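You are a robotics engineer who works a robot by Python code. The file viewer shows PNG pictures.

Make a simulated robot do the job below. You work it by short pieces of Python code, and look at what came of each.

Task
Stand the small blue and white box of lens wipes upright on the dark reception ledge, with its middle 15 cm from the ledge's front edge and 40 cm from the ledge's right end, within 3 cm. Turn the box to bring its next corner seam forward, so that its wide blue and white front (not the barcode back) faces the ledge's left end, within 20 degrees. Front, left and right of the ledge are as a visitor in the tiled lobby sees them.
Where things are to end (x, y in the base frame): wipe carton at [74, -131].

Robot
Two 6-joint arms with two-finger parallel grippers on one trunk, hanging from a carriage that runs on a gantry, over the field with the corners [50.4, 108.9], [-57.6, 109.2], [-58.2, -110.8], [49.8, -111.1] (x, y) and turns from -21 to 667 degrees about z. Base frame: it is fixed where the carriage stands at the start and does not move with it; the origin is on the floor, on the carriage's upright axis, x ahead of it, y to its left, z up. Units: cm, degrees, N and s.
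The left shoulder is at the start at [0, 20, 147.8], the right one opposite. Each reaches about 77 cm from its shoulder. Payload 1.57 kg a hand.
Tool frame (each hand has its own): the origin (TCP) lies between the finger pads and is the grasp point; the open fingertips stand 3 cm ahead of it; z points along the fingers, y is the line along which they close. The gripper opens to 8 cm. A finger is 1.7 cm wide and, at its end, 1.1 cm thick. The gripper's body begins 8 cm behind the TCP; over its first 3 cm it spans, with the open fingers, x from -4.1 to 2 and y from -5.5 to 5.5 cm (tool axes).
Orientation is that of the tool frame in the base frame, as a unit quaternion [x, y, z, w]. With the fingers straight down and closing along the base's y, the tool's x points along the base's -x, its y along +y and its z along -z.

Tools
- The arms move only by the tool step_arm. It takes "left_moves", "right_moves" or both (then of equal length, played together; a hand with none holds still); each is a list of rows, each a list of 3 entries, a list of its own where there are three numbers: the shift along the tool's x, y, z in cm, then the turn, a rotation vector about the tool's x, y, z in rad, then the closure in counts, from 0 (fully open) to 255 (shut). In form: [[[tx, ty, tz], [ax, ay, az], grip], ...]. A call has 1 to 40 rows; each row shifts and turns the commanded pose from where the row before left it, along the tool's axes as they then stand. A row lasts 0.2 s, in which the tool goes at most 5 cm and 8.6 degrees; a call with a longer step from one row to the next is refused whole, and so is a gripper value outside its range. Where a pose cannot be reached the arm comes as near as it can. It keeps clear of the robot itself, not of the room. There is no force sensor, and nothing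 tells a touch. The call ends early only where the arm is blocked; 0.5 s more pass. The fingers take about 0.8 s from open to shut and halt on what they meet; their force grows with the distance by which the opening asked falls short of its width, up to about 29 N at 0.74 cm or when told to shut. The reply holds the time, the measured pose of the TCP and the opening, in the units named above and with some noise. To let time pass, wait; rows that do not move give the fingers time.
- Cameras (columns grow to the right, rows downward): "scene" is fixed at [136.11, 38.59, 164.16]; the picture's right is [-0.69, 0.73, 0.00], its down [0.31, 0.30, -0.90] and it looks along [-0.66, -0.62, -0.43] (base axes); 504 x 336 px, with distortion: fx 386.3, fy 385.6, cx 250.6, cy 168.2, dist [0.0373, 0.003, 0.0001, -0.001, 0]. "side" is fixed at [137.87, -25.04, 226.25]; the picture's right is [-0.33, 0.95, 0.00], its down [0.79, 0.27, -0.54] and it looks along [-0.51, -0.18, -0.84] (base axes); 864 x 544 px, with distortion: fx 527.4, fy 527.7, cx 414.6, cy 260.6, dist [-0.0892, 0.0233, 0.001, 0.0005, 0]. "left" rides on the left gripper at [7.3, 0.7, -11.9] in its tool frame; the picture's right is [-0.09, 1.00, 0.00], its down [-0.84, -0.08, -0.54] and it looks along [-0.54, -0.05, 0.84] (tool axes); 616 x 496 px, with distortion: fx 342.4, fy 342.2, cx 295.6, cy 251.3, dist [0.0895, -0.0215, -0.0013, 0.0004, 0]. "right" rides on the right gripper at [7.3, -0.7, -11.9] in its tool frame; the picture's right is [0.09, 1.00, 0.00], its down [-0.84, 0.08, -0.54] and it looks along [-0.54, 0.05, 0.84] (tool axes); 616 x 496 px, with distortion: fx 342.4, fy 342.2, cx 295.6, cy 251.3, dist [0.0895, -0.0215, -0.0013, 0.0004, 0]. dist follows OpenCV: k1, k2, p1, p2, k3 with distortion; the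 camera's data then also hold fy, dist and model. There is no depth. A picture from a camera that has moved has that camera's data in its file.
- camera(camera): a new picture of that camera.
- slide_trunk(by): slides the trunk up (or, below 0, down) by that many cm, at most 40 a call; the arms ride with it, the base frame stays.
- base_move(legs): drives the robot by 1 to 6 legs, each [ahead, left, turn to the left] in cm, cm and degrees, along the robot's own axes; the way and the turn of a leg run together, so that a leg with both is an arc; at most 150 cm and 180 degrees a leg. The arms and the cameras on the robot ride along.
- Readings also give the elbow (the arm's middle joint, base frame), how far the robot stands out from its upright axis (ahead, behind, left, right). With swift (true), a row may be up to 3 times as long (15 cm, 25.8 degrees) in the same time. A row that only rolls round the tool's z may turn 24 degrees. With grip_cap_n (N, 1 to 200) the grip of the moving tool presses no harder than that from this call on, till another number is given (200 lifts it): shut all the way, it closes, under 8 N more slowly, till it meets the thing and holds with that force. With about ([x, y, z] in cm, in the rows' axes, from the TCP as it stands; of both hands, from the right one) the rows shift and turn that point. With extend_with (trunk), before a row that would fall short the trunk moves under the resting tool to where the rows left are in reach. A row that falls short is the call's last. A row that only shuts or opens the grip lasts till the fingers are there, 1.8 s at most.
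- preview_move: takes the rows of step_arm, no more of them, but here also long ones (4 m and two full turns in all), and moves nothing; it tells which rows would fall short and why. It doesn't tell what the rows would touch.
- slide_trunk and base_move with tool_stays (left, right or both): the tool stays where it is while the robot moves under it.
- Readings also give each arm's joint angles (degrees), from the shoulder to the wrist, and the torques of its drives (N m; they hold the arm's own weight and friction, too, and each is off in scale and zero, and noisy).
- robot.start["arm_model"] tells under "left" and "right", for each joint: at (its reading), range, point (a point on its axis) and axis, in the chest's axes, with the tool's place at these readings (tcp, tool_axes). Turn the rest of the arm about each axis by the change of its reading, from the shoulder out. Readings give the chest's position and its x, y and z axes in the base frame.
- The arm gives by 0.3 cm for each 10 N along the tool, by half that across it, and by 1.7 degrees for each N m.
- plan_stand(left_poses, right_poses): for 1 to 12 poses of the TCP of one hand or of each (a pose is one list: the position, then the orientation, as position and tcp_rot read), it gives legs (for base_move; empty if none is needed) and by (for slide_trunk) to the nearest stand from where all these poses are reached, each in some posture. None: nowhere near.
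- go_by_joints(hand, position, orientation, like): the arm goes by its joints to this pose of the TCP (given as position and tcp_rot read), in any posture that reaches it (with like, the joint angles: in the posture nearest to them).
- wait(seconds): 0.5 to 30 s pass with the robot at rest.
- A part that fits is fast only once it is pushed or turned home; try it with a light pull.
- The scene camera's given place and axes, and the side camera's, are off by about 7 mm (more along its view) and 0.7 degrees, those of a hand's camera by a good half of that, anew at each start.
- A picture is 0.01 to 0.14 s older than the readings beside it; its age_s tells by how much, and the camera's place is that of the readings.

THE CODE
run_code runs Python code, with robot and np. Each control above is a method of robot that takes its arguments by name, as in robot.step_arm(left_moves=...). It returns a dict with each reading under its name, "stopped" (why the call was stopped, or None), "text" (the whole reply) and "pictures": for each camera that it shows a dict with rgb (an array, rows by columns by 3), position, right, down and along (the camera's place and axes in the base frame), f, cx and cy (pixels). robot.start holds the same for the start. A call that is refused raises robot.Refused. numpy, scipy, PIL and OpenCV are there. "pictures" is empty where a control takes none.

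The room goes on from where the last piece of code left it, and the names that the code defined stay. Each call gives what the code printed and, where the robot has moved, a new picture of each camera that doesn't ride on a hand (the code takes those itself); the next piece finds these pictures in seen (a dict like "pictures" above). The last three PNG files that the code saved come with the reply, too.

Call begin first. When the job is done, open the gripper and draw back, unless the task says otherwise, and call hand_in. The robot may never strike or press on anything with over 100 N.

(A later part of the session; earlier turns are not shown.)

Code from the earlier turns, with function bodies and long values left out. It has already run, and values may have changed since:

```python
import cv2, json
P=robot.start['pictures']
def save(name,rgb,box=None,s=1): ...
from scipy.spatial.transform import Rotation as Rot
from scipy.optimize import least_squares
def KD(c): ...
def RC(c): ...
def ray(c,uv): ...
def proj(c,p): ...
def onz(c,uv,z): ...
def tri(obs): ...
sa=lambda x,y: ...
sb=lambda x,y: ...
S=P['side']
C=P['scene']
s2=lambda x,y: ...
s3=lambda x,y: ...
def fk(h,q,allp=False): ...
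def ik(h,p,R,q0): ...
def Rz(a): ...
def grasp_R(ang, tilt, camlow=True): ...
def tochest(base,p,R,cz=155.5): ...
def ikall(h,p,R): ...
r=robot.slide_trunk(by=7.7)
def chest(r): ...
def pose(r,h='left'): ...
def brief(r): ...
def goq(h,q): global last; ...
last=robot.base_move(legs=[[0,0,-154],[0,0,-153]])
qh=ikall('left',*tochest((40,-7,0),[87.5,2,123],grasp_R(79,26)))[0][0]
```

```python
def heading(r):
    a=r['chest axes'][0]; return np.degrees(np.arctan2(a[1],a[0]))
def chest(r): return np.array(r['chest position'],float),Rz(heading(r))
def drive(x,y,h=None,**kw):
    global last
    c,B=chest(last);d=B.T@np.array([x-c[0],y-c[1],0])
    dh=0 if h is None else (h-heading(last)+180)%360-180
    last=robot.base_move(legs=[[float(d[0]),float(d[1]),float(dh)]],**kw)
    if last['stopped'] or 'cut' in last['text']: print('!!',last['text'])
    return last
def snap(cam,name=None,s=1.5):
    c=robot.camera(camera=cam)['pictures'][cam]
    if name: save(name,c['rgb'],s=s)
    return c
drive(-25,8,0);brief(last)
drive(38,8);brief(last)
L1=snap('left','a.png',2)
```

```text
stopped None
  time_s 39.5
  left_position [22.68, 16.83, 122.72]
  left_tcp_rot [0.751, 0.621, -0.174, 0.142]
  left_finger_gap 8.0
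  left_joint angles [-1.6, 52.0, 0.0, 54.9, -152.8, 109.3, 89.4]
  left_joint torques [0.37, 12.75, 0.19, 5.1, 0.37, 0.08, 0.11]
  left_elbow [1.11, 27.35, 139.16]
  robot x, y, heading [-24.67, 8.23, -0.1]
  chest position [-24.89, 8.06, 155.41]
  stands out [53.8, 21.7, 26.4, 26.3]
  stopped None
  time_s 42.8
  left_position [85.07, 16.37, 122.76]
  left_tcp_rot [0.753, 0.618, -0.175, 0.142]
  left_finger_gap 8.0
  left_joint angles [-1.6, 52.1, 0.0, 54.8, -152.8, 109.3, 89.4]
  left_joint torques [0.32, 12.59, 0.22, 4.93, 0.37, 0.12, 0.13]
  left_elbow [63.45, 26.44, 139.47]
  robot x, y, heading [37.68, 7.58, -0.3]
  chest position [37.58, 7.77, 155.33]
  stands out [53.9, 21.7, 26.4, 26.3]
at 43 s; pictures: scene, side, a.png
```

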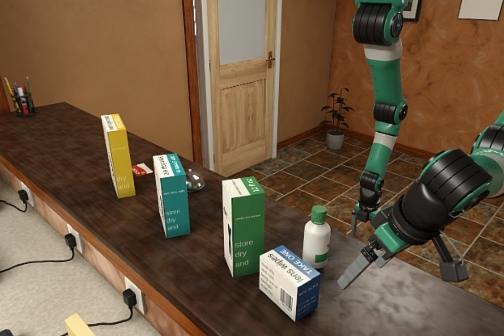

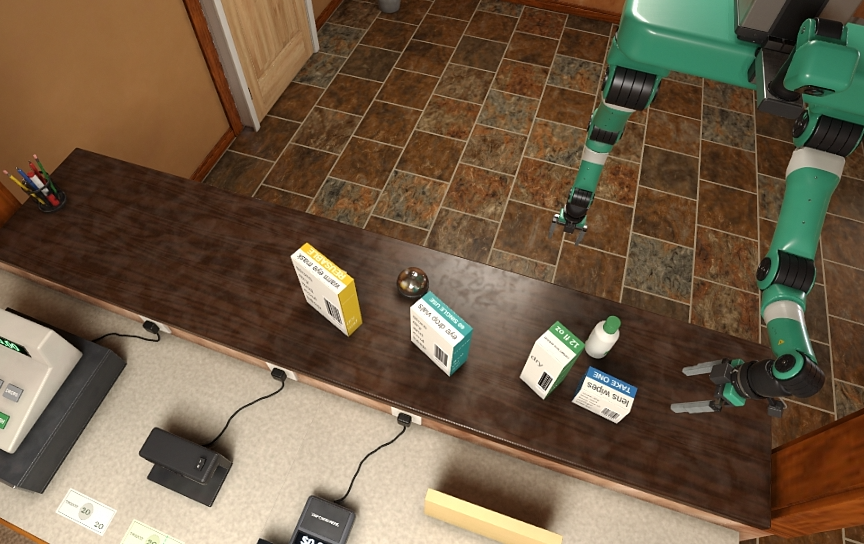

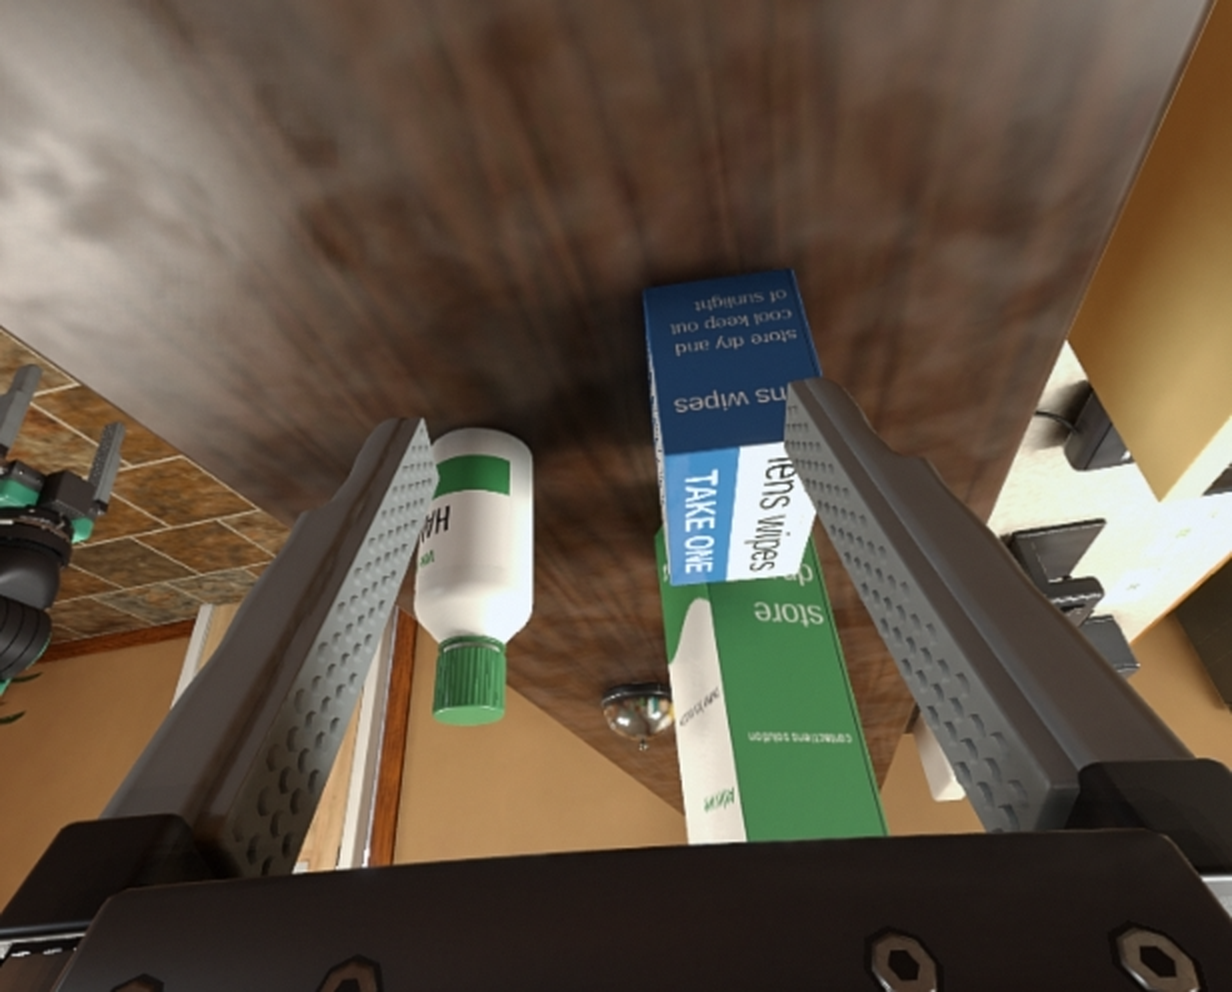

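```python
def boxpts(b):
    x,y,z0,a,L,W,H=b
    u=np.array([np.cos(np.radians(a)),np.sin(np.radians(a)),0]);f=np.array([-u[1],u[0],0])
    return {t+fb+lr:np.array([x,y,z0])+(H if t=='t' else 0)*np.array([0,0,1.])+f*W/2*(1 if fb=='f' else -1)+u*L/2*(1 if lr=='l' else -1) for t in 'tb' for fb in 'fb' for lr in 'lr'}
def corr(c,d):
    M=RC(c);M2=Rot.from_rotvec(np.radians(d[3:])).as_matrix()@M
    e=dict(c);e['position']=np.array(c['position'])+M.T@d[:3];e['right'],e['down'],e['along']=M2;return e
obs=[('S',S,'tfr',sa(500,380)),('S',S,'tfl',sa(740,492)),('S',S,'tbl',sa(702,607)),('S',S,'tbr',sa(465,490)),('S',S,'bbl',sa(637,668)),('S',S,'bbr',sa(408,556)),
('C',C,'tfr',sb(412,425)),('C',C,'tfl',sb(603,567)),('C',C,'tbl',sb(490,636)),('C',C,'tbr',sb(298,479)),('C',C,'bbl',sb(476,808)),('C',C,'bbr',sb(297,648)),
('L',L1,'bfl',s2(644,290)),('L',L1,'bbl',s2(793,268)),('L',L1,'tfl',s2(664,454)),('L',L1,'tfr',s2(671,585)),('L',L1,'tbr',s2(798,575)),
('L',P['left'],'tfl',(333/1.5,432/1.5))]
ctrl=[]
for h,sg,uv1,uv2 in [('right',-1,(1045,500),(864,558)),('right',1,(1112,520),(944,590)),('left',-1,(1350,587),(1271,730)),('left',1,(1422,607),(1402,785))]:
    p,R=pose(robot.start,h);t=p+R@[0,4.55*sg,3]
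    ctrl+=[('S',S,t,s2(*uv1)),('C',C,t,s3(*uv2))]
p,R=pose(last)
print('finger tips in hand cam',[proj(L1,p+R@[x,y,3])*2 for x in (-.5,.5) for y in(-4,4)])
def fit(obs,ctrl,b0):
    def f(x):
        B=boxpts(x[:7]);D={'S':x[7:13],'C':x[13:19],'L':x[19:25]};res=[]
        for n,c,k,uv in obs: res+=list((proj(corr(c,D[n]),B[k])[0]-uv)/(1.2 if n=='L' else .7))
        for n,c,t,uv in ctrl: res+=list((proj(corr(c,D[n]),t)[0]-uv)/1.5)
        for n in 'SC': res+=list(D[n]/[.5,.5,.9,.5,.5,.5])
        res+=list(D['L']/[.25,.25,.4,.3,.3,.3])
        return np.array(res)
    s=least_squares(f,np.r_[b0,np.zeros(18)]);J=s.jac
    print('box',s.x[:7],'sd',np.sqrt(np.diag(np.linalg.inv(J.T@J)))[:7]);print('S',s.x[7:13],'C',s.x[13:19],'L',s.x[19:]);print('res',s.fun[:2*len(obs)+2*len(ctrl)])
    return s.x
X=fit(obs,ctrl,[87.5,2.5,107,79,11,6,8.5])
```

```text
finger tips in hand cam [array([[432.76, 450.72]]), array([[759.32, 423.48]]), array([[423.47, 413.87]]), array([[761.28, 384.73]])]
box [ 87.56   1.78 107.57  80.93  10.96   5.95   8.48] sd [0.18 0.14 0.28 0.38 0.1  0.08 0.12]
S [-0.01  0.09  0.55 -0.11  0.36  0.25] C [-0.24 -0.53  0.52 -0.39  0.39  0.07] L [ 0.02 -0.13  0.41 -0.3   0.03 -0.09]
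res [ 1.03 -0.09  0.15 -0.64 -0.12  0.5  -1.53  1.09  0.1  -0.71  0.77  0.09
 -0.45 -0.01  0.55 -0.16 -0.47 -0.59 -0.05  0.14  0.47  0.89 -0.2  -0.8
  0.5  -0.56 -0.2   0.29  0.07  0.72  0.17 -0.18 -0.64 -0.39  0.14 -0.49
  0.34 -0.13  0.63  0.64  0.53 -0.43 -0.33  0.43 -0.71 -0.08  0.12  0.06
 -1.    0.07 -0.36 -0.34]
at 43 s; pictures: none, as the robot has not moved
```

```python
GRIP=0
def rows_to(p1,R1,step=2.0,astep=4.0,grip=None,r=None):
    p0,R0=pose(r or last);g=GRIP if grip is None else grip
    rv=Rot.from_matrix(R0.T@R1).as_rotvec();d=np.array(p1,float)-p0
    n=int(max(1,np.ceil(np.linalg.norm(d)/step),np.ceil(np.degrees(np.linalg.norm(rv))/astep)))
    rows=[];R=R0
    for i in range(n):
        rows.append([(R.T@d/n).tolist(),(rv/n).tolist(),g]);R=R@Rot.from_rotvec(rv/n).as_matrix()
    return rows
def move(p1,R1,**kw):
    global last
    last=robot.step_arm(left_moves=rows_to(p1,R1,**kw))
    p,R=pose(last)
    print('at',p,'err',p-p1,'rot err',np.degrees(Rot.from_matrix(R@R1.T).as_rotvec()),'q',last['left_joint angles'],'gap',last['left_finger_gap'],'stopped',last['stopped'],'chest',last['chest position'])
    return last
RG=grasp_R(80.9,26);G=np.array([87.45,1.8,113.2])
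drive(41.3,-3,0);brief(last)
pre=G-9*RG[:,2]
print(robot.preview_move(left_moves=rows_to(pre,RG))['text'])
```

```text
stopped None
  time_s 44.2
  left_position [88.75, 5.95, 122.9]
  left_tcp_rot [0.751, 0.621, -0.174, 0.143]
  left_finger_gap 8.0
  left_joint angles [-1.6, 52.1, 0.0, 54.9, -152.8, 109.3, 89.4]
  left_joint torques [0.38, 12.38, 0.18, 5.18, 0.44, 0.06, 0.12]
  left_elbow [67.22, 16.33, 139.38]
  robot x, y, heading [41.63, -3.08, -0.2]
  chest position [41.3, -2.93, 155.3]
  stands out [53.8, 21.7, 26.4, 26.3]
every row is in reach
at 44 s; pictures: scene, side
```

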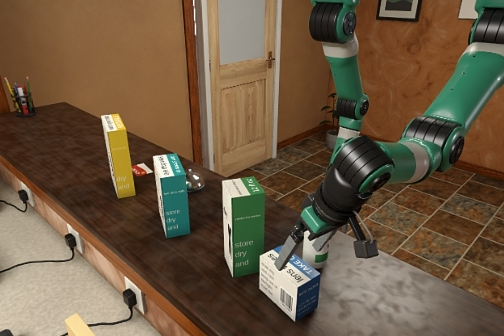

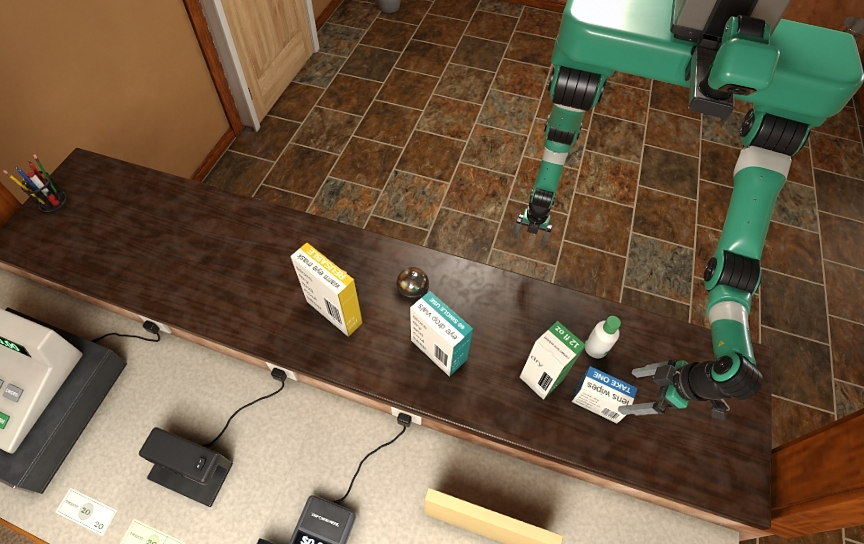

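```python
move(pre,RG)
print(robot.preview_move(left_moves=rows_to(G,RG))['text'])
L2=snap('left')
im=cv2.resize(L2['rgb'],None,fx=2,fy=2,interpolation=cv2.INTER_CUBIC)
for k,v in boxpts(X[:7]).items():
    uv=proj(corr(L2,X[19:]),v)[0]*2+.5;cv2.circle(im,tuple(int(round(a)) for a in uv),3,(255,0,0),-1);print(k,uv)
save('a.png',im)
```

```text
at [ 88.05   5.77 121.35] err [-0.02  0.07  0.06] rot err [ 0.01  0.14 -0.01] q [-1.8, 48.7, 0.0, 58.0, -152.8, 108.2, 91.0] gap 8.0 stopped None chest [41.31, -2.98, 155.3]
every row is in reach
tfl [445.67 269.02]
tfr [528.24 519.13]
tbl [719.55 242.19]
tbr [695.3  506.24]
bfl [464.19  56.78]
bfr [529.68 344.92]
bbl [679.99  31.76]
bbr [671.61 331.87]
at 45 s; pictures: scene, side, a.png
```

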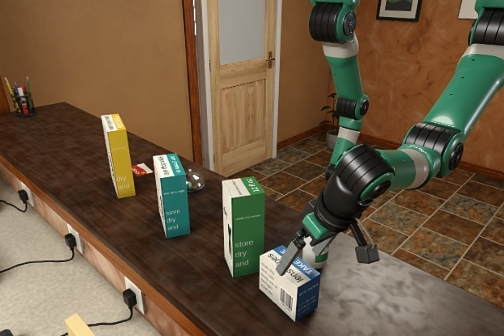

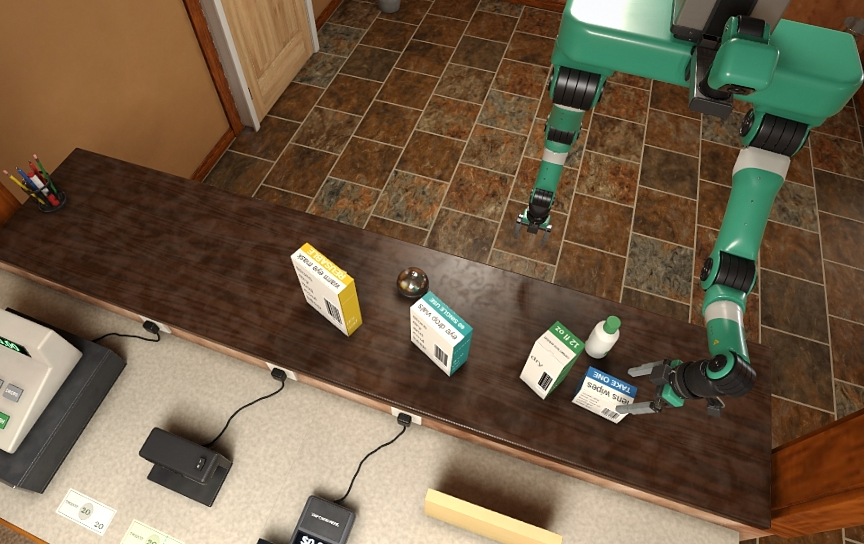

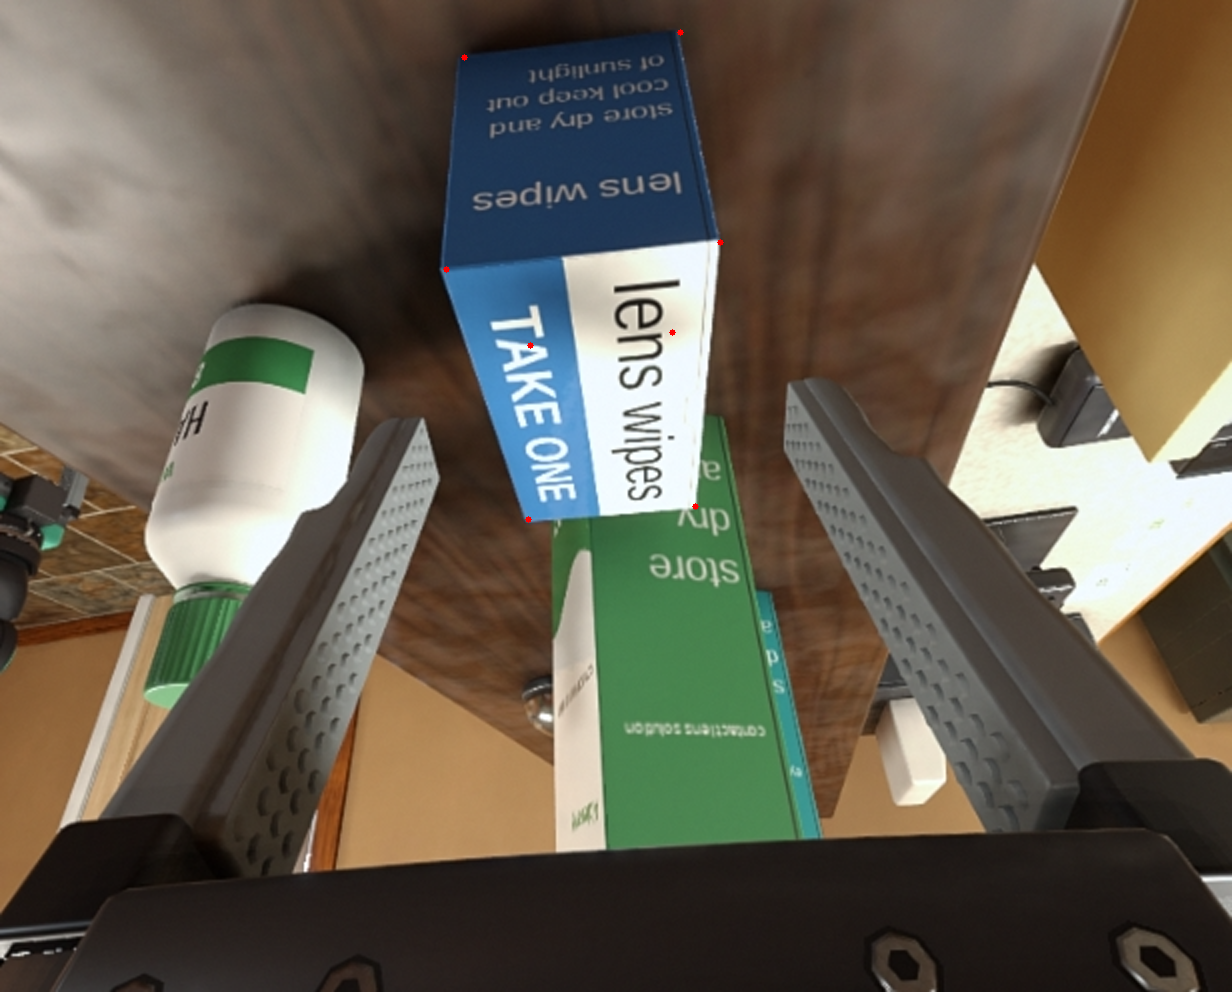

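```python
G=np.array([87.3,1.8,113.2])
move(G-4.5*RG[:,2],RG,step=1.2)
L3=snap('left','a.png',1.5)
move(G,RG,step=1.0)
L4=snap('left','b.png',1.5)
save('c.png',snap('side')['rgb'],(520,290,760,450),4)
```

```text
at [ 87.68   3.75 117.06] err [ 0.07  0.   -0.18] rot err [ 0.01  0.11 -0.17] q [-4.2, 46.9, 0.0, 51.5, -153.7, 99.8, 89.4] gap 8.0 stopped None chest [41.31, -2.98, 155.3]
at [ 87.39   1.75 113.17] err [ 0.09 -0.05 -0.03] rot err [ 0.01  0.14 -0.01] q [-6.5, 47.3, 0.0, 41.4, -154.1, 90.0, 87.2] gap 8.0 stopped None chest [41.31, -2.98, 155.3]
at 48 s; pictures: scene, side, a.png, b.png, c.png
```

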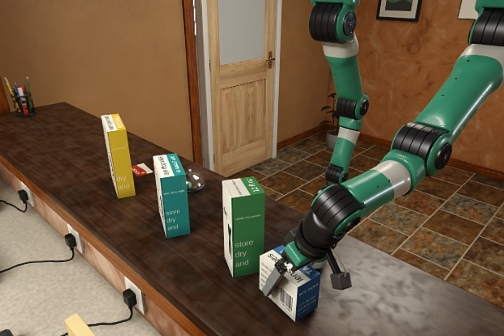

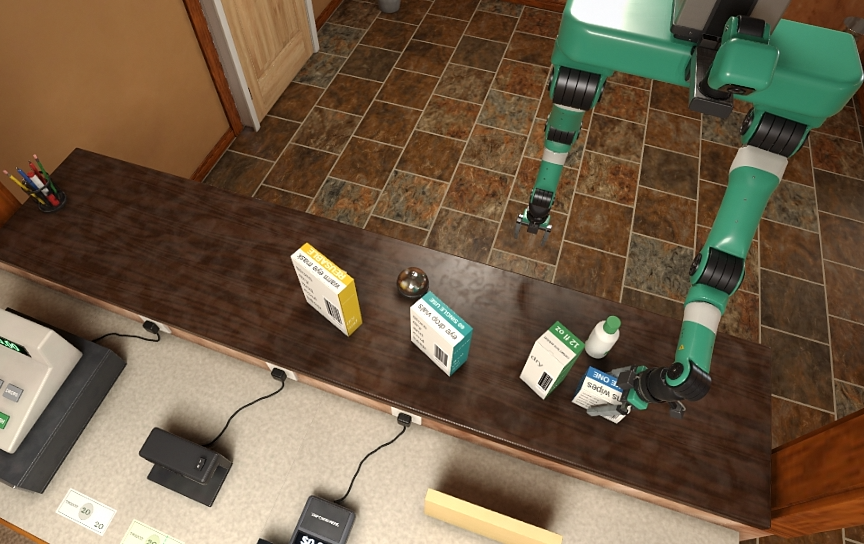

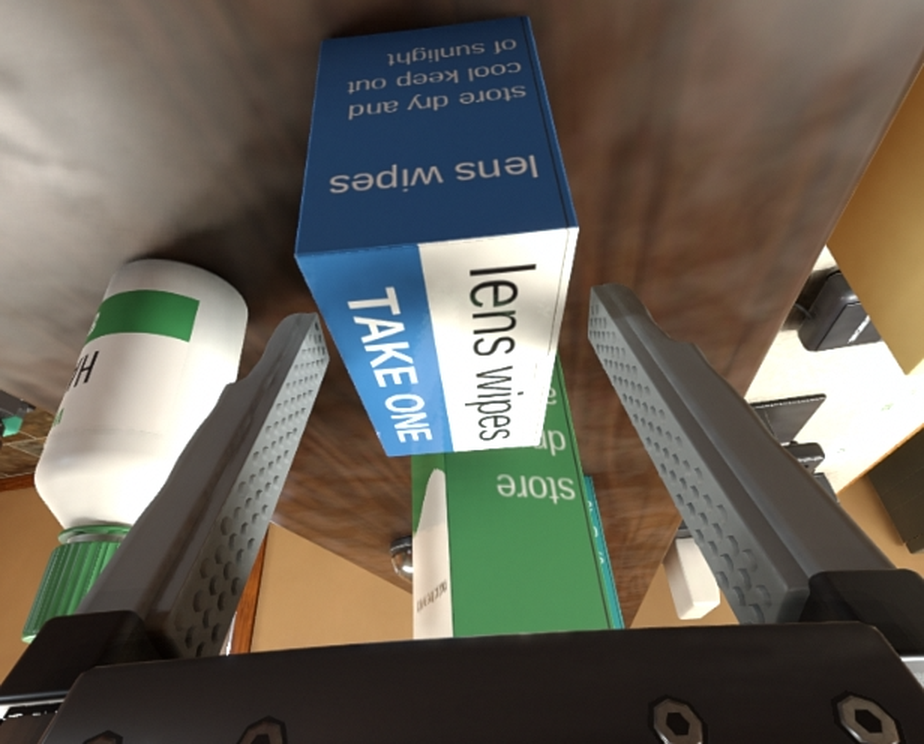

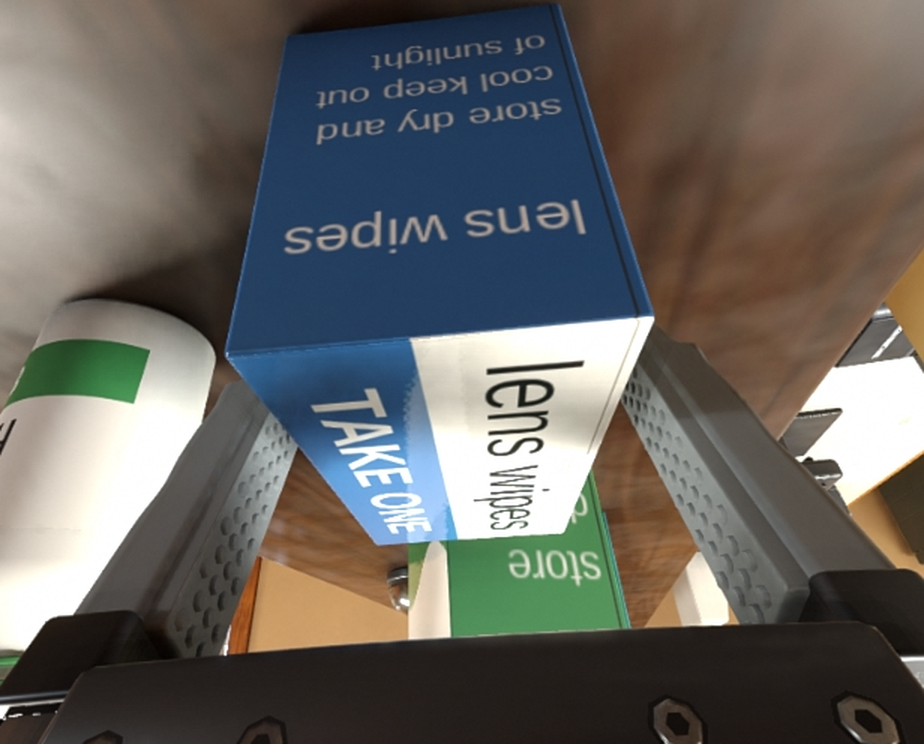

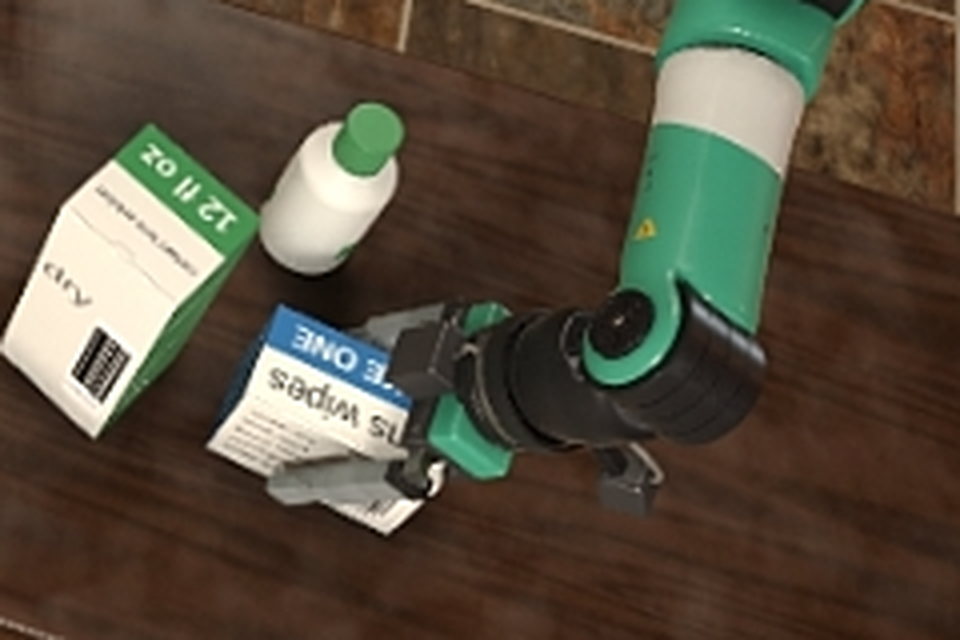

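```python
GRIP=255
Z=[[0,0,0],[0,0,0]]
last=robot.step_arm(left_moves=[Z+[255]]*4,grip_cap_n=14);brief(last)
Gm,RGm=pose(last)
L5=snap('left','a.png',1.5)
if 5.3<last['left_finger_gap']<6.4:
    move(Gm+[0,0.3,3],RG,step=0.8)
    L6=snap('left','b.png',1.5)
```

```text
stopped None
  time_s 50.0
  left_position [87.41, 1.73, 113.16]
  left_tcp_rot [0.741, 0.632, -0.171, 0.146]
  left_finger_gap 5.91
  left_joint angles [-6.5, 47.3, 0.0, 41.4, -154.0, 90.0, 87.2]
  left_joint torques [0.34, 12.31, 0.22, 4.96, 0.43, 0.1, 0.11]
  left_elbow [65.56, 14.08, 137.12]
  robot x, y, heading [41.64, -3.13, -0.2]
  chest position [41.31, -2.98, 155.3]
  stands out [51.6, 21.7, 26.9, 26.3]
at [ 87.24   2.17 116.27] err [-0.17  0.14  0.11] rot err [ 0.01  0.14 -0.01] q [-6.1, 46.2, 0.0, 51.0, -153.8, 97.8, 90.6] gap 5.91 stopped None chest [41.31, -2.98, 155.3]
at 51 s; pictures: scene, side, a.png, b.png
```

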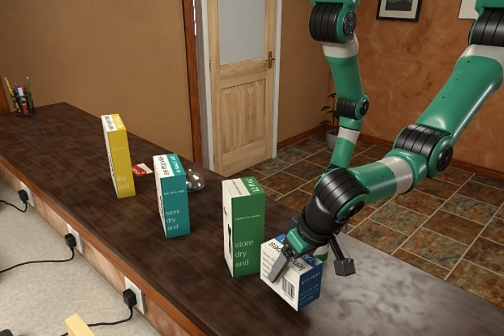

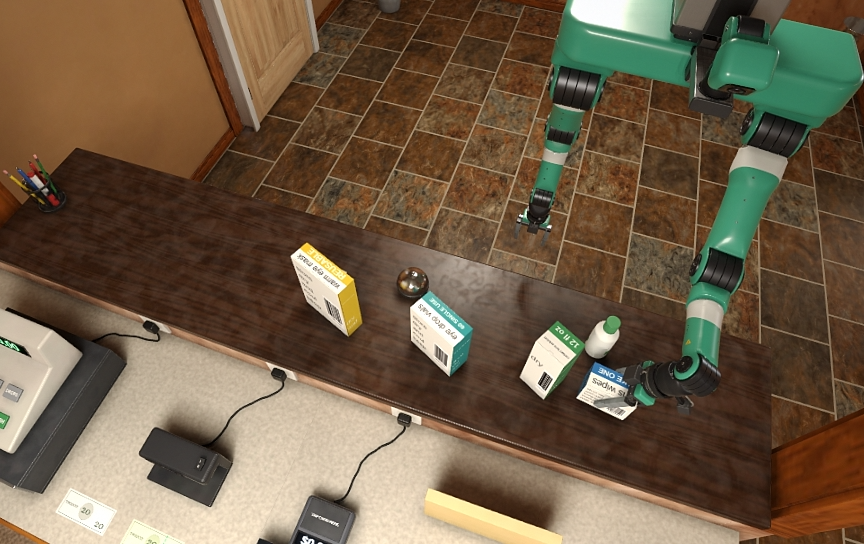

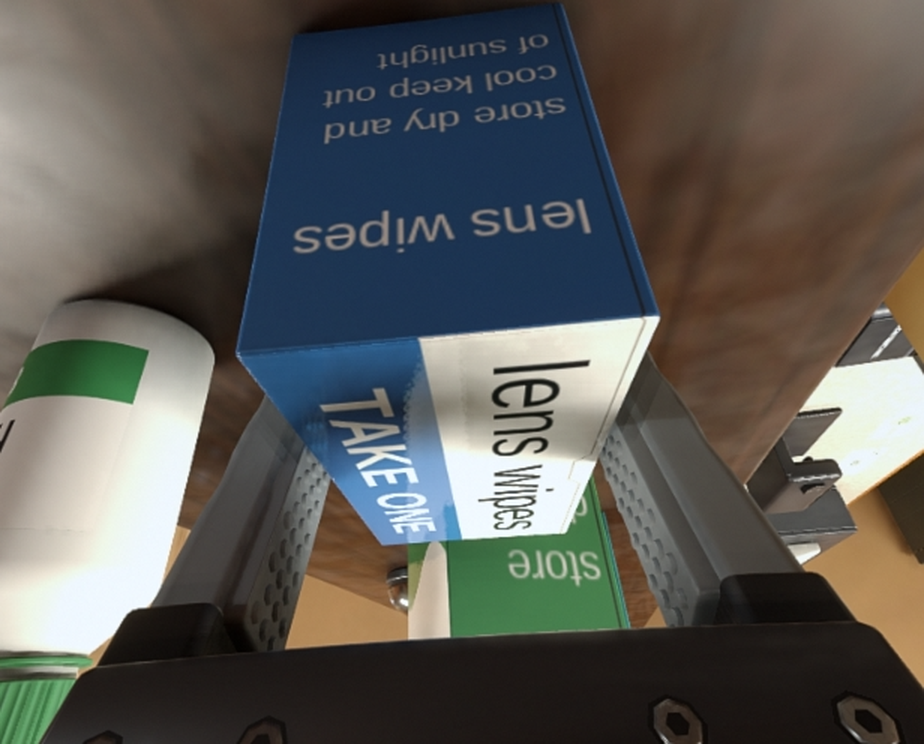

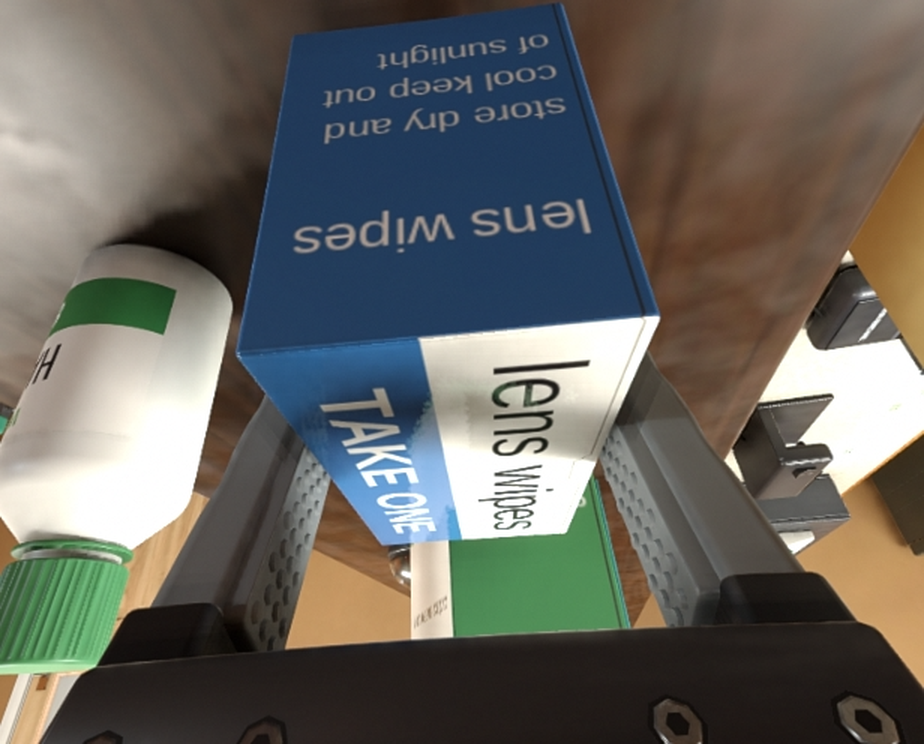

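```python
move([88.2,8,121],RG,step=1.2)
drive(41.3,7,0);brief(last)
drive(-3,7,0);brief(last)
L7=snap('left','a.png',1.5)
```

```text
at [ 88.18   7.85 121.02] err [-0.02 -0.15  0.02] rot err [ 0.01  0.14 -0.01] q [0.7, 48.9, 0.0, 57.1, -152.9, 108.6, 88.5] gap 5.91 stopped None chest [41.31, -2.98, 155.3]
  stopped None
  time_s 56.4
  left_position [88.23, 18.04, 120.93]
  left_tcp_rot [0.741, 0.632, -0.169, 0.148]
  left_finger_gap 0.0
  left_joint angles [0.8, 48.3, 0.0, 58.3, -152.9, 108.8, 88.5]
  left_joint torques [0.28, 12.44, 0.18, 5.0, 0.39, 0.07, 0.1]
  left_elbow [66.12, 27.33, 137.84]
  robot x, y, heading [41.34, 7.02, -0.1]
  chest position [41.22, 7.13, 155.38]
  stands out [52.3, 21.7, 26.4, 26.3]
  stopped None
  time_s 59.2
  left_position [43.92, 17.78, 120.93]
  left_tcp_rot [0.742, 0.632, -0.169, 0.148]
  left_finger_gap 0.0
  left_joint angles [0.8, 48.3, 0.0, 58.3, -152.8, 108.8, 88.5]
  left_joint torques [0.28, 12.86, 0.21, 4.73, 0.4, 0.09, 0.09]
  left_elbow [22.02, 27.48, 137.7]
  robot x, y, heading [-2.85, 6.96, -0.0]
  chest position [-2.98, 7.17, 155.44]
  stands out [52.3, 21.7, 26.4, 26.3]
at 59 s; pictures: scene, side, a.png
```

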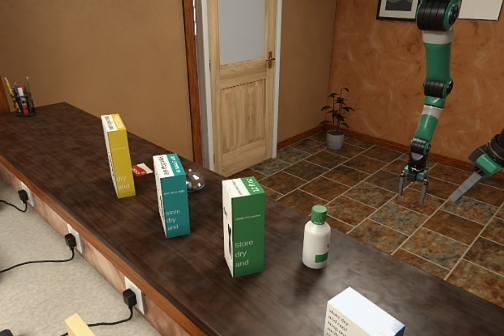

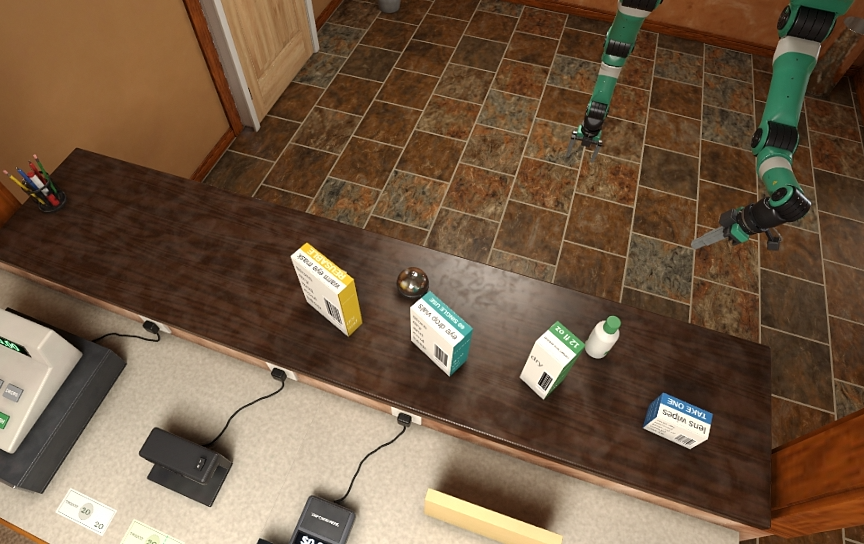

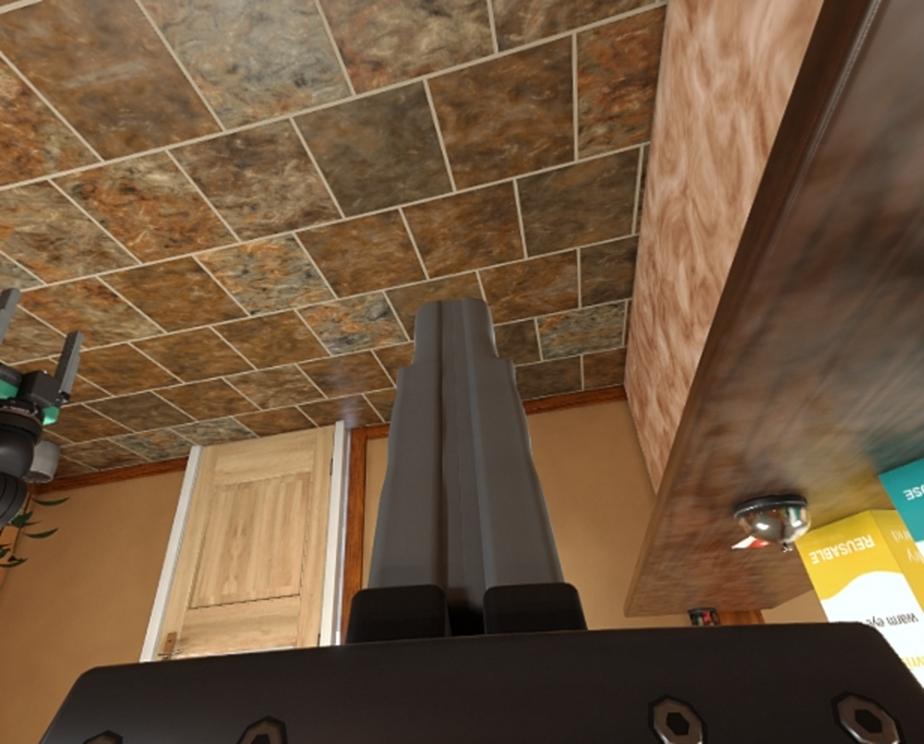

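```python
GRIP=0
last=robot.step_arm(left_moves=[Z+[0]]);brief(last)
S2=snap('side');C2=snap('scene')
save('a.png',S2['rgb'],(620,370,740,470),8)
save('b.png',C2['rgb'],(300,266,420,336),8)
d=np.abs(S2['rgb'].astype(int)-S['rgb'].astype(int)).max(2).clip(0,85)*3
save('c.png',d.astype(np.uint8),s=1.3)
```

```text
stopped None
  time_s 60.4
  left_position [43.88, 17.78, 120.92]
  left_tcp_rot [0.742, 0.632, -0.169, 0.148]
  left_finger_gap 7.97
  left_joint angles [0.8, 48.3, 0.0, 58.3, -152.9, 108.8, 88.5]
  left_joint torques [0.4, 12.46, 0.25, 5.04, 0.39, 0.07, 0.12]
  left_elbow [21.8, 27.37, 137.8]
  robot x, y, heading [-2.89, 6.96, -0.0]
  chest position [-3.03, 7.17, 155.44]
  stands out [53.0, 21.7, 26.4, 26.3]
at 60 s; pictures: scene, side, a.png, b.png, c.png
```

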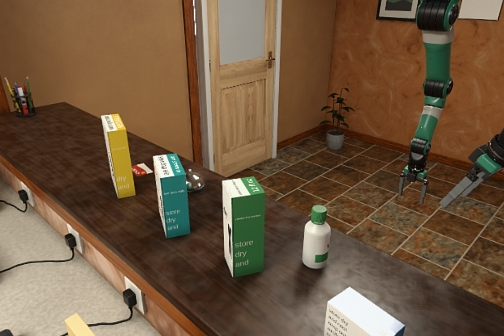

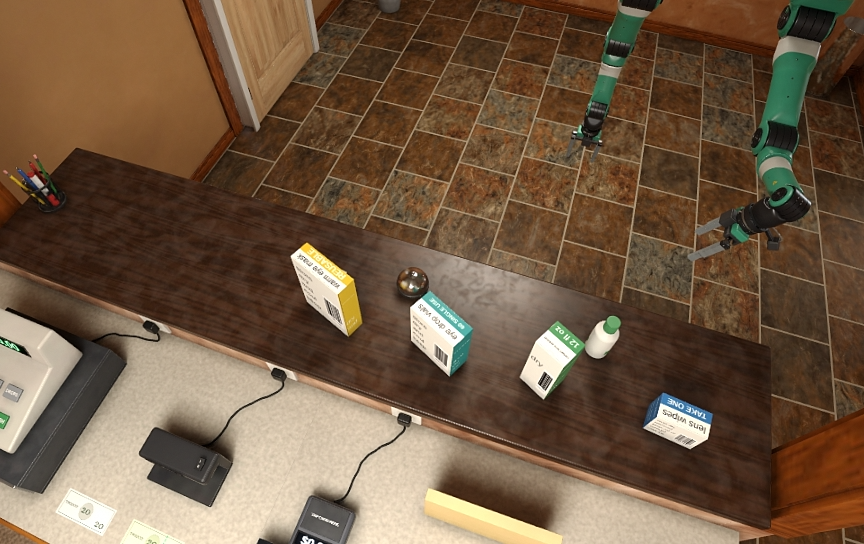

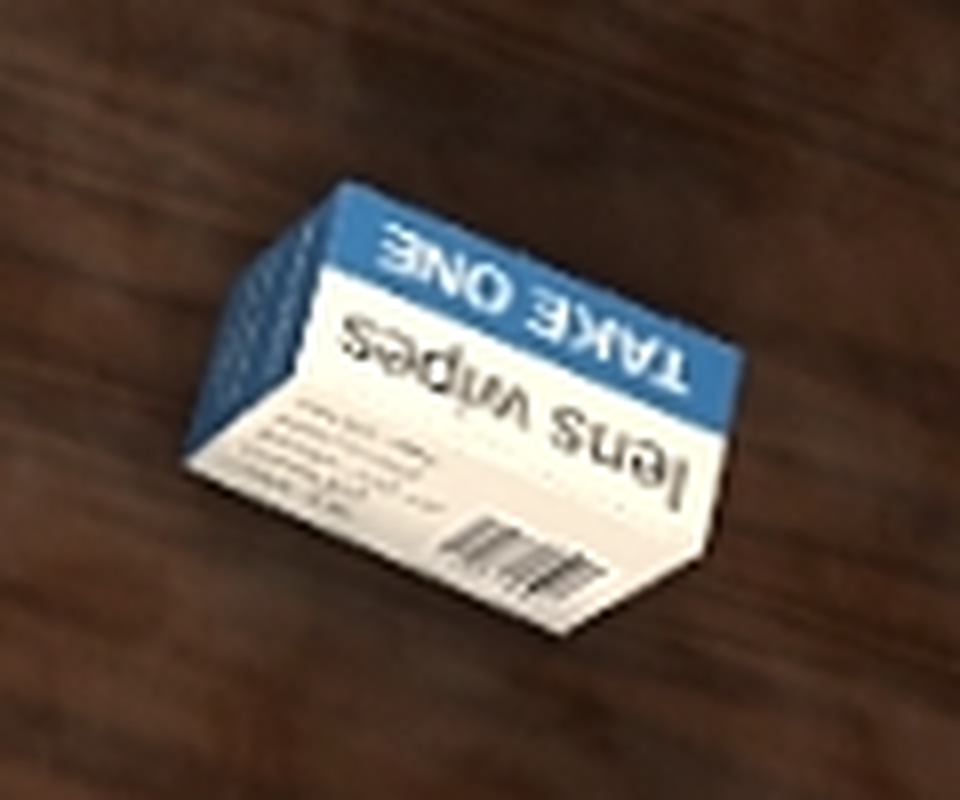

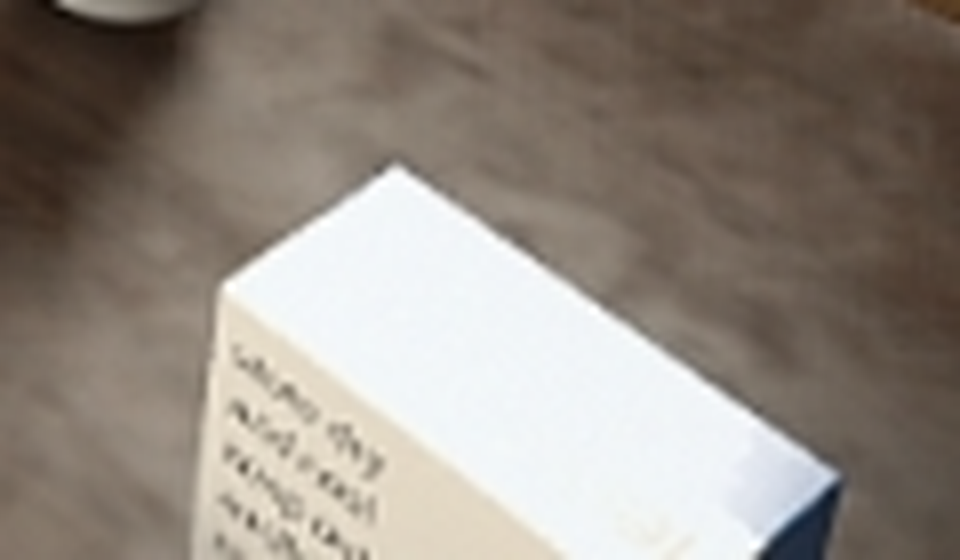

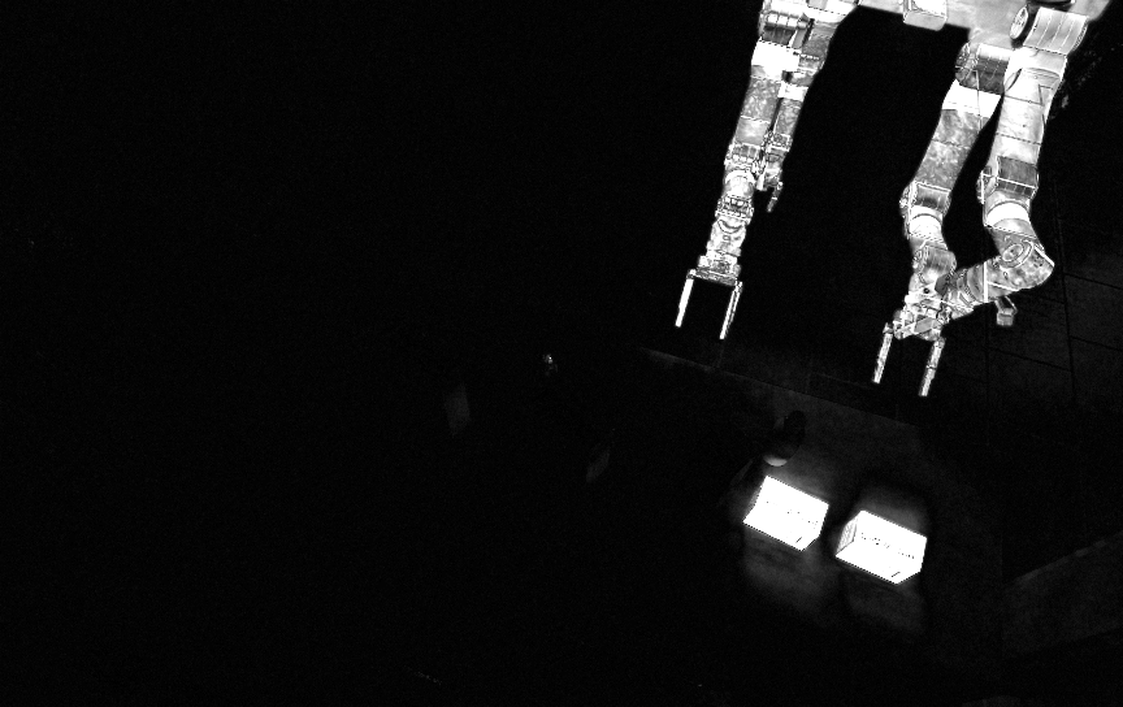

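```python
ca=lambda x,y:(620+(x+.5)/8-.5,370+(y+.5)/8-.5)
cb=lambda x,y:(300+(x+.5)/8-.5,266+(y+.5)/8-.5)
DD={'S':X[7:13],'C':X[13:19],'L':X[19:25]}
def fitbox(obs,b0,freez=False):
    def f(x):
        B=boxpts([x[0],x[1],x[3] if freez else X[2],x[2],11,6,8.5])
        return np.concatenate([proj(corr(c,DD[n]),B[k])[0]-uv for n,c,k,uv in obs])
    s=least_squares(f,list(b0)+([X[2]] if freez else []));print('box',s.x,'res',s.fun);return s.x
o2=[('S',S2,'tfr',ca(346,178)),('S',S2,'tfl',ca(745,352)),('S',S2,'tbl',ca(706,552)),('S',S2,'tbr',ca(296,378)),('S',S2,'bbl',ca(562,637)),('S',S2,'bbr',ca(182,464)),
('C',C2,'tfr',cb(396,162)),('C',C2,'tfl',cb(843,474)),('C',C2,'tbr',cb(220,288))]
b2=fitbox(o2,[88,18,81])
RG=grasp_R(b2[2],26)
p,R=pose(last)
move(p+[0.5,0,1.5],RG)
G=np.array([b2[0]-.2,b2[1],112.6])
pre=G-10.5*RG[:,2];print(pre)
p,R=pose(last);c,B=chest(last)
drive(c[0],c[1]+pre[1]-p[1],0)
p,R=pose(last);c,B=chest(last)
drive(c[0]+pre[0]-p[0],c[1]+pre[1]-p[1]);brief(last)
move(pre,RG)
def overlay(c,n,b,name,s=2):
    im=cv2.resize(c['rgb'],None,fx=s,fy=s,interpolation=cv2.INTER_CUBIC)
    for k,v in boxpts([b[0],b[1],X[2],b[2],11,6,8.5]).items():
        uv=(proj(corr(c,DD[n]),v)[0]+.5)*s-.5;cv2.circle(im,tuple(int(round(a)) for a in uv),3,(255,0,0),-1);print(k,uv,end='; ')
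    save(name,im)
L8=snap('left');overlay(L8,'L',b2,'a.png')
```

```text
box [88.47 18.27 82.52] res [ 0.48  0.44  0.18  0.18 -0.24  0.65  0.28 -0.02 -0.   -0.03  0.02  0.34
 -0.1  -0.45  0.76 -0.86 -0.62 -0.76]
at [ 44.35  17.83 122.48] err [-0.03  0.05  0.06] rot err [ 0.1  -0.28 -0.2 ] q [0.8, 49.6, 0.0, 59.2, -152.5, 110.1, 90.9] gap 7.97 stopped None chest [-3.02, 7.17, 155.44]
[ 88.86  22.83 122.04]
  stopped None
  time_s 65.1
  left_position [88.83, 22.6, 122.49]
  left_tcp_rot [0.734, 0.641, -0.167, 0.151]
  left_finger_gap 7.97
  left_joint angles [0.8, 49.7, 0.0, 59.1, -152.5, 110.1, 90.9]
  left_joint torques [0.37, 12.17, 0.24, 5.26, 0.38, 0.04, 0.14]
  left_elbow [66.69, 31.79, 138.25]
  robot x, y, heading [41.36, 11.73, 0.2]
  chest position [41.3, 11.79, 155.4]
  stands out [53.4, 21.7, 26.4, 26.3]
at [ 88.88  22.8  122.11] err [ 0.02 -0.03  0.07] rot err [-0.03  0.24 -0.15] q [1.1, 50.2, 0.0, 56.7, -152.7, 109.3, 90.0] gap 7.97 stopped None chest [41.34, 11.79, 155.4]
tfl [460.01 267.09]; tfr [535.98 508.98]; tbl [720.24 240.7 ]; tbr [698.21 496.28]; bfl [475.71  64.77]; bfr [536.84 341.5 ]; bbl [683.21  39.71]; bbr [675.45 328.4 ];
at 66 s; pictures: scene, side, a.png
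```

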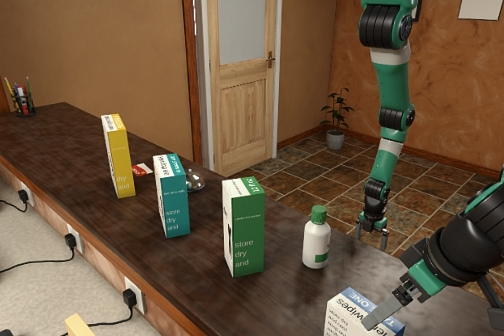

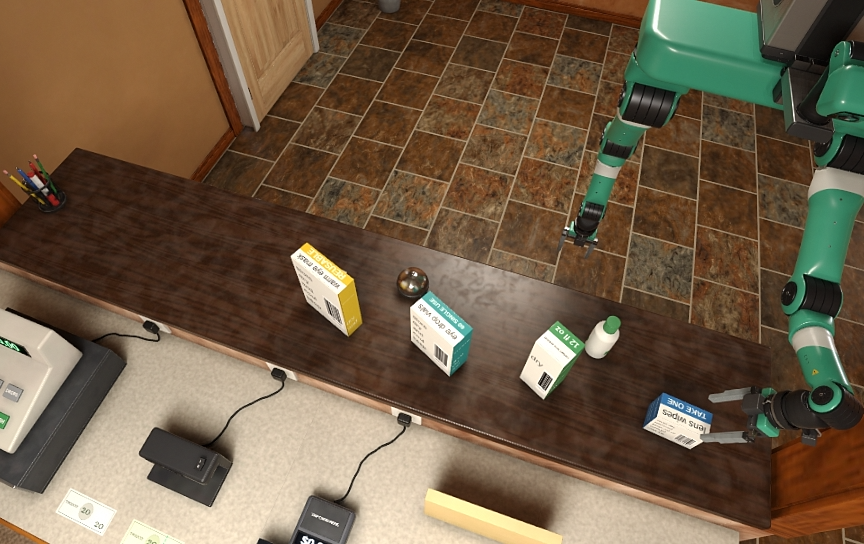

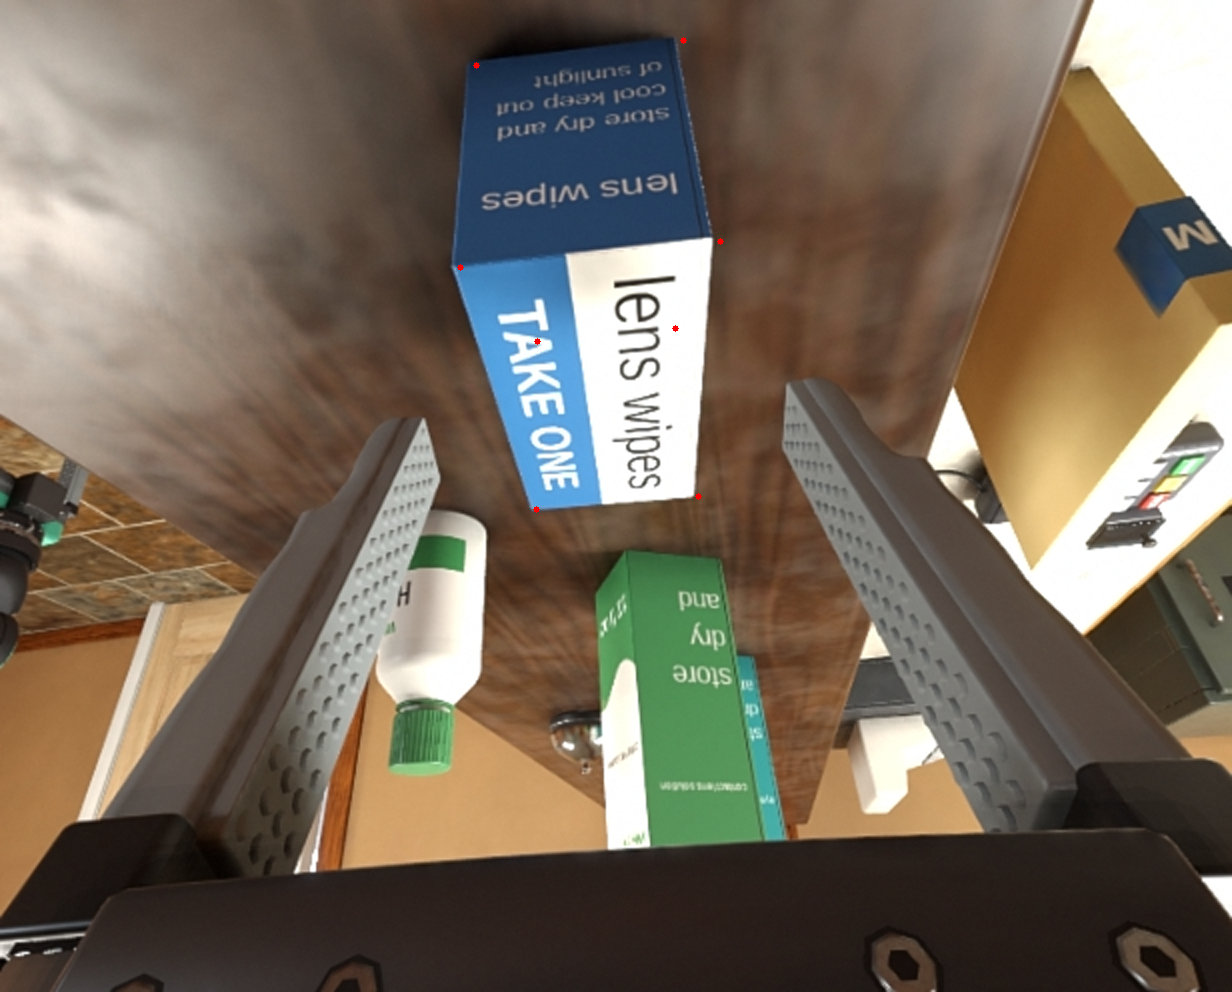

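```python
o3=[('L',L8,k,s2(*uv)) for k,uv in dict(tfl=(453,264),tbl=(712,237),tfr=(533,509),tbr=(696,496),bfl=(470,62),bbl=(675,38)).items()]
b3=fitbox(o3,b2)
RG=grasp_R(b3[2],26)
G=np.array([b3[0]-.08,b3[1],112.4])
last=robot.base_move(legs=[[1.2,0,0]],tool_stays='left');brief(last)
print(robot.preview_move(left_moves=rows_to(G,RG))['text'])
move(G-5.5*RG[:,2],RG,step=1.2)
snap('left','a.png',1.2)
move(G,RG,step=1.0)
snap('left','b.png',1.2);
```

```text
box [88.33 18.37 82.85] res [-0.6   0.68  0.38  0.37 -0.16 -0.35 -0.39 -0.46 -0.4   0.42  1.07 -0.75]
  stopped None
  time_s 66.8
  left_position [89.01, 22.81, 122.11]
  left_tcp_rot [0.732, 0.642, -0.171, 0.147]
  left_finger_gap 7.97
  left_joint angles [1.1, 47.3, 0.0, 62.9, -152.1, 112.1, 91.6]
  left_joint torques [0.53, 12.07, 0.19, 4.85, 0.41, 0.09, 0.11]
  left_elbow [67.18, 32.14, 137.47]
  robot x, y, heading [42.86, 11.61, 0.3]
  chest position [42.54, 11.83, 155.44]
  stands out [52.4, 21.7, 26.4, 26.3]
every row is in reach
at [ 88.5   20.68 117.3 ] err [-0.06 -0.08 -0.04] rot err [ 0.46  0.14 -0.04] q [-1.5, 44.0, 0.0, 58.0, -153.7, 103.4, 90.3] gap 7.97 stopped None chest [42.54, 11.83, 155.44]
at [ 88.19  18.38 112.38] err [-0.06  0.01 -0.02] rot err [-0.29  0.11 -0.02] q [-4.1, 44.0, 0.0, 45.8, -153.7, 91.2, 87.3] gap 7.97 stopped None chest [42.54, 11.83, 155.44]
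at 70 s; pictures: scene, side, a.png, b.png
```

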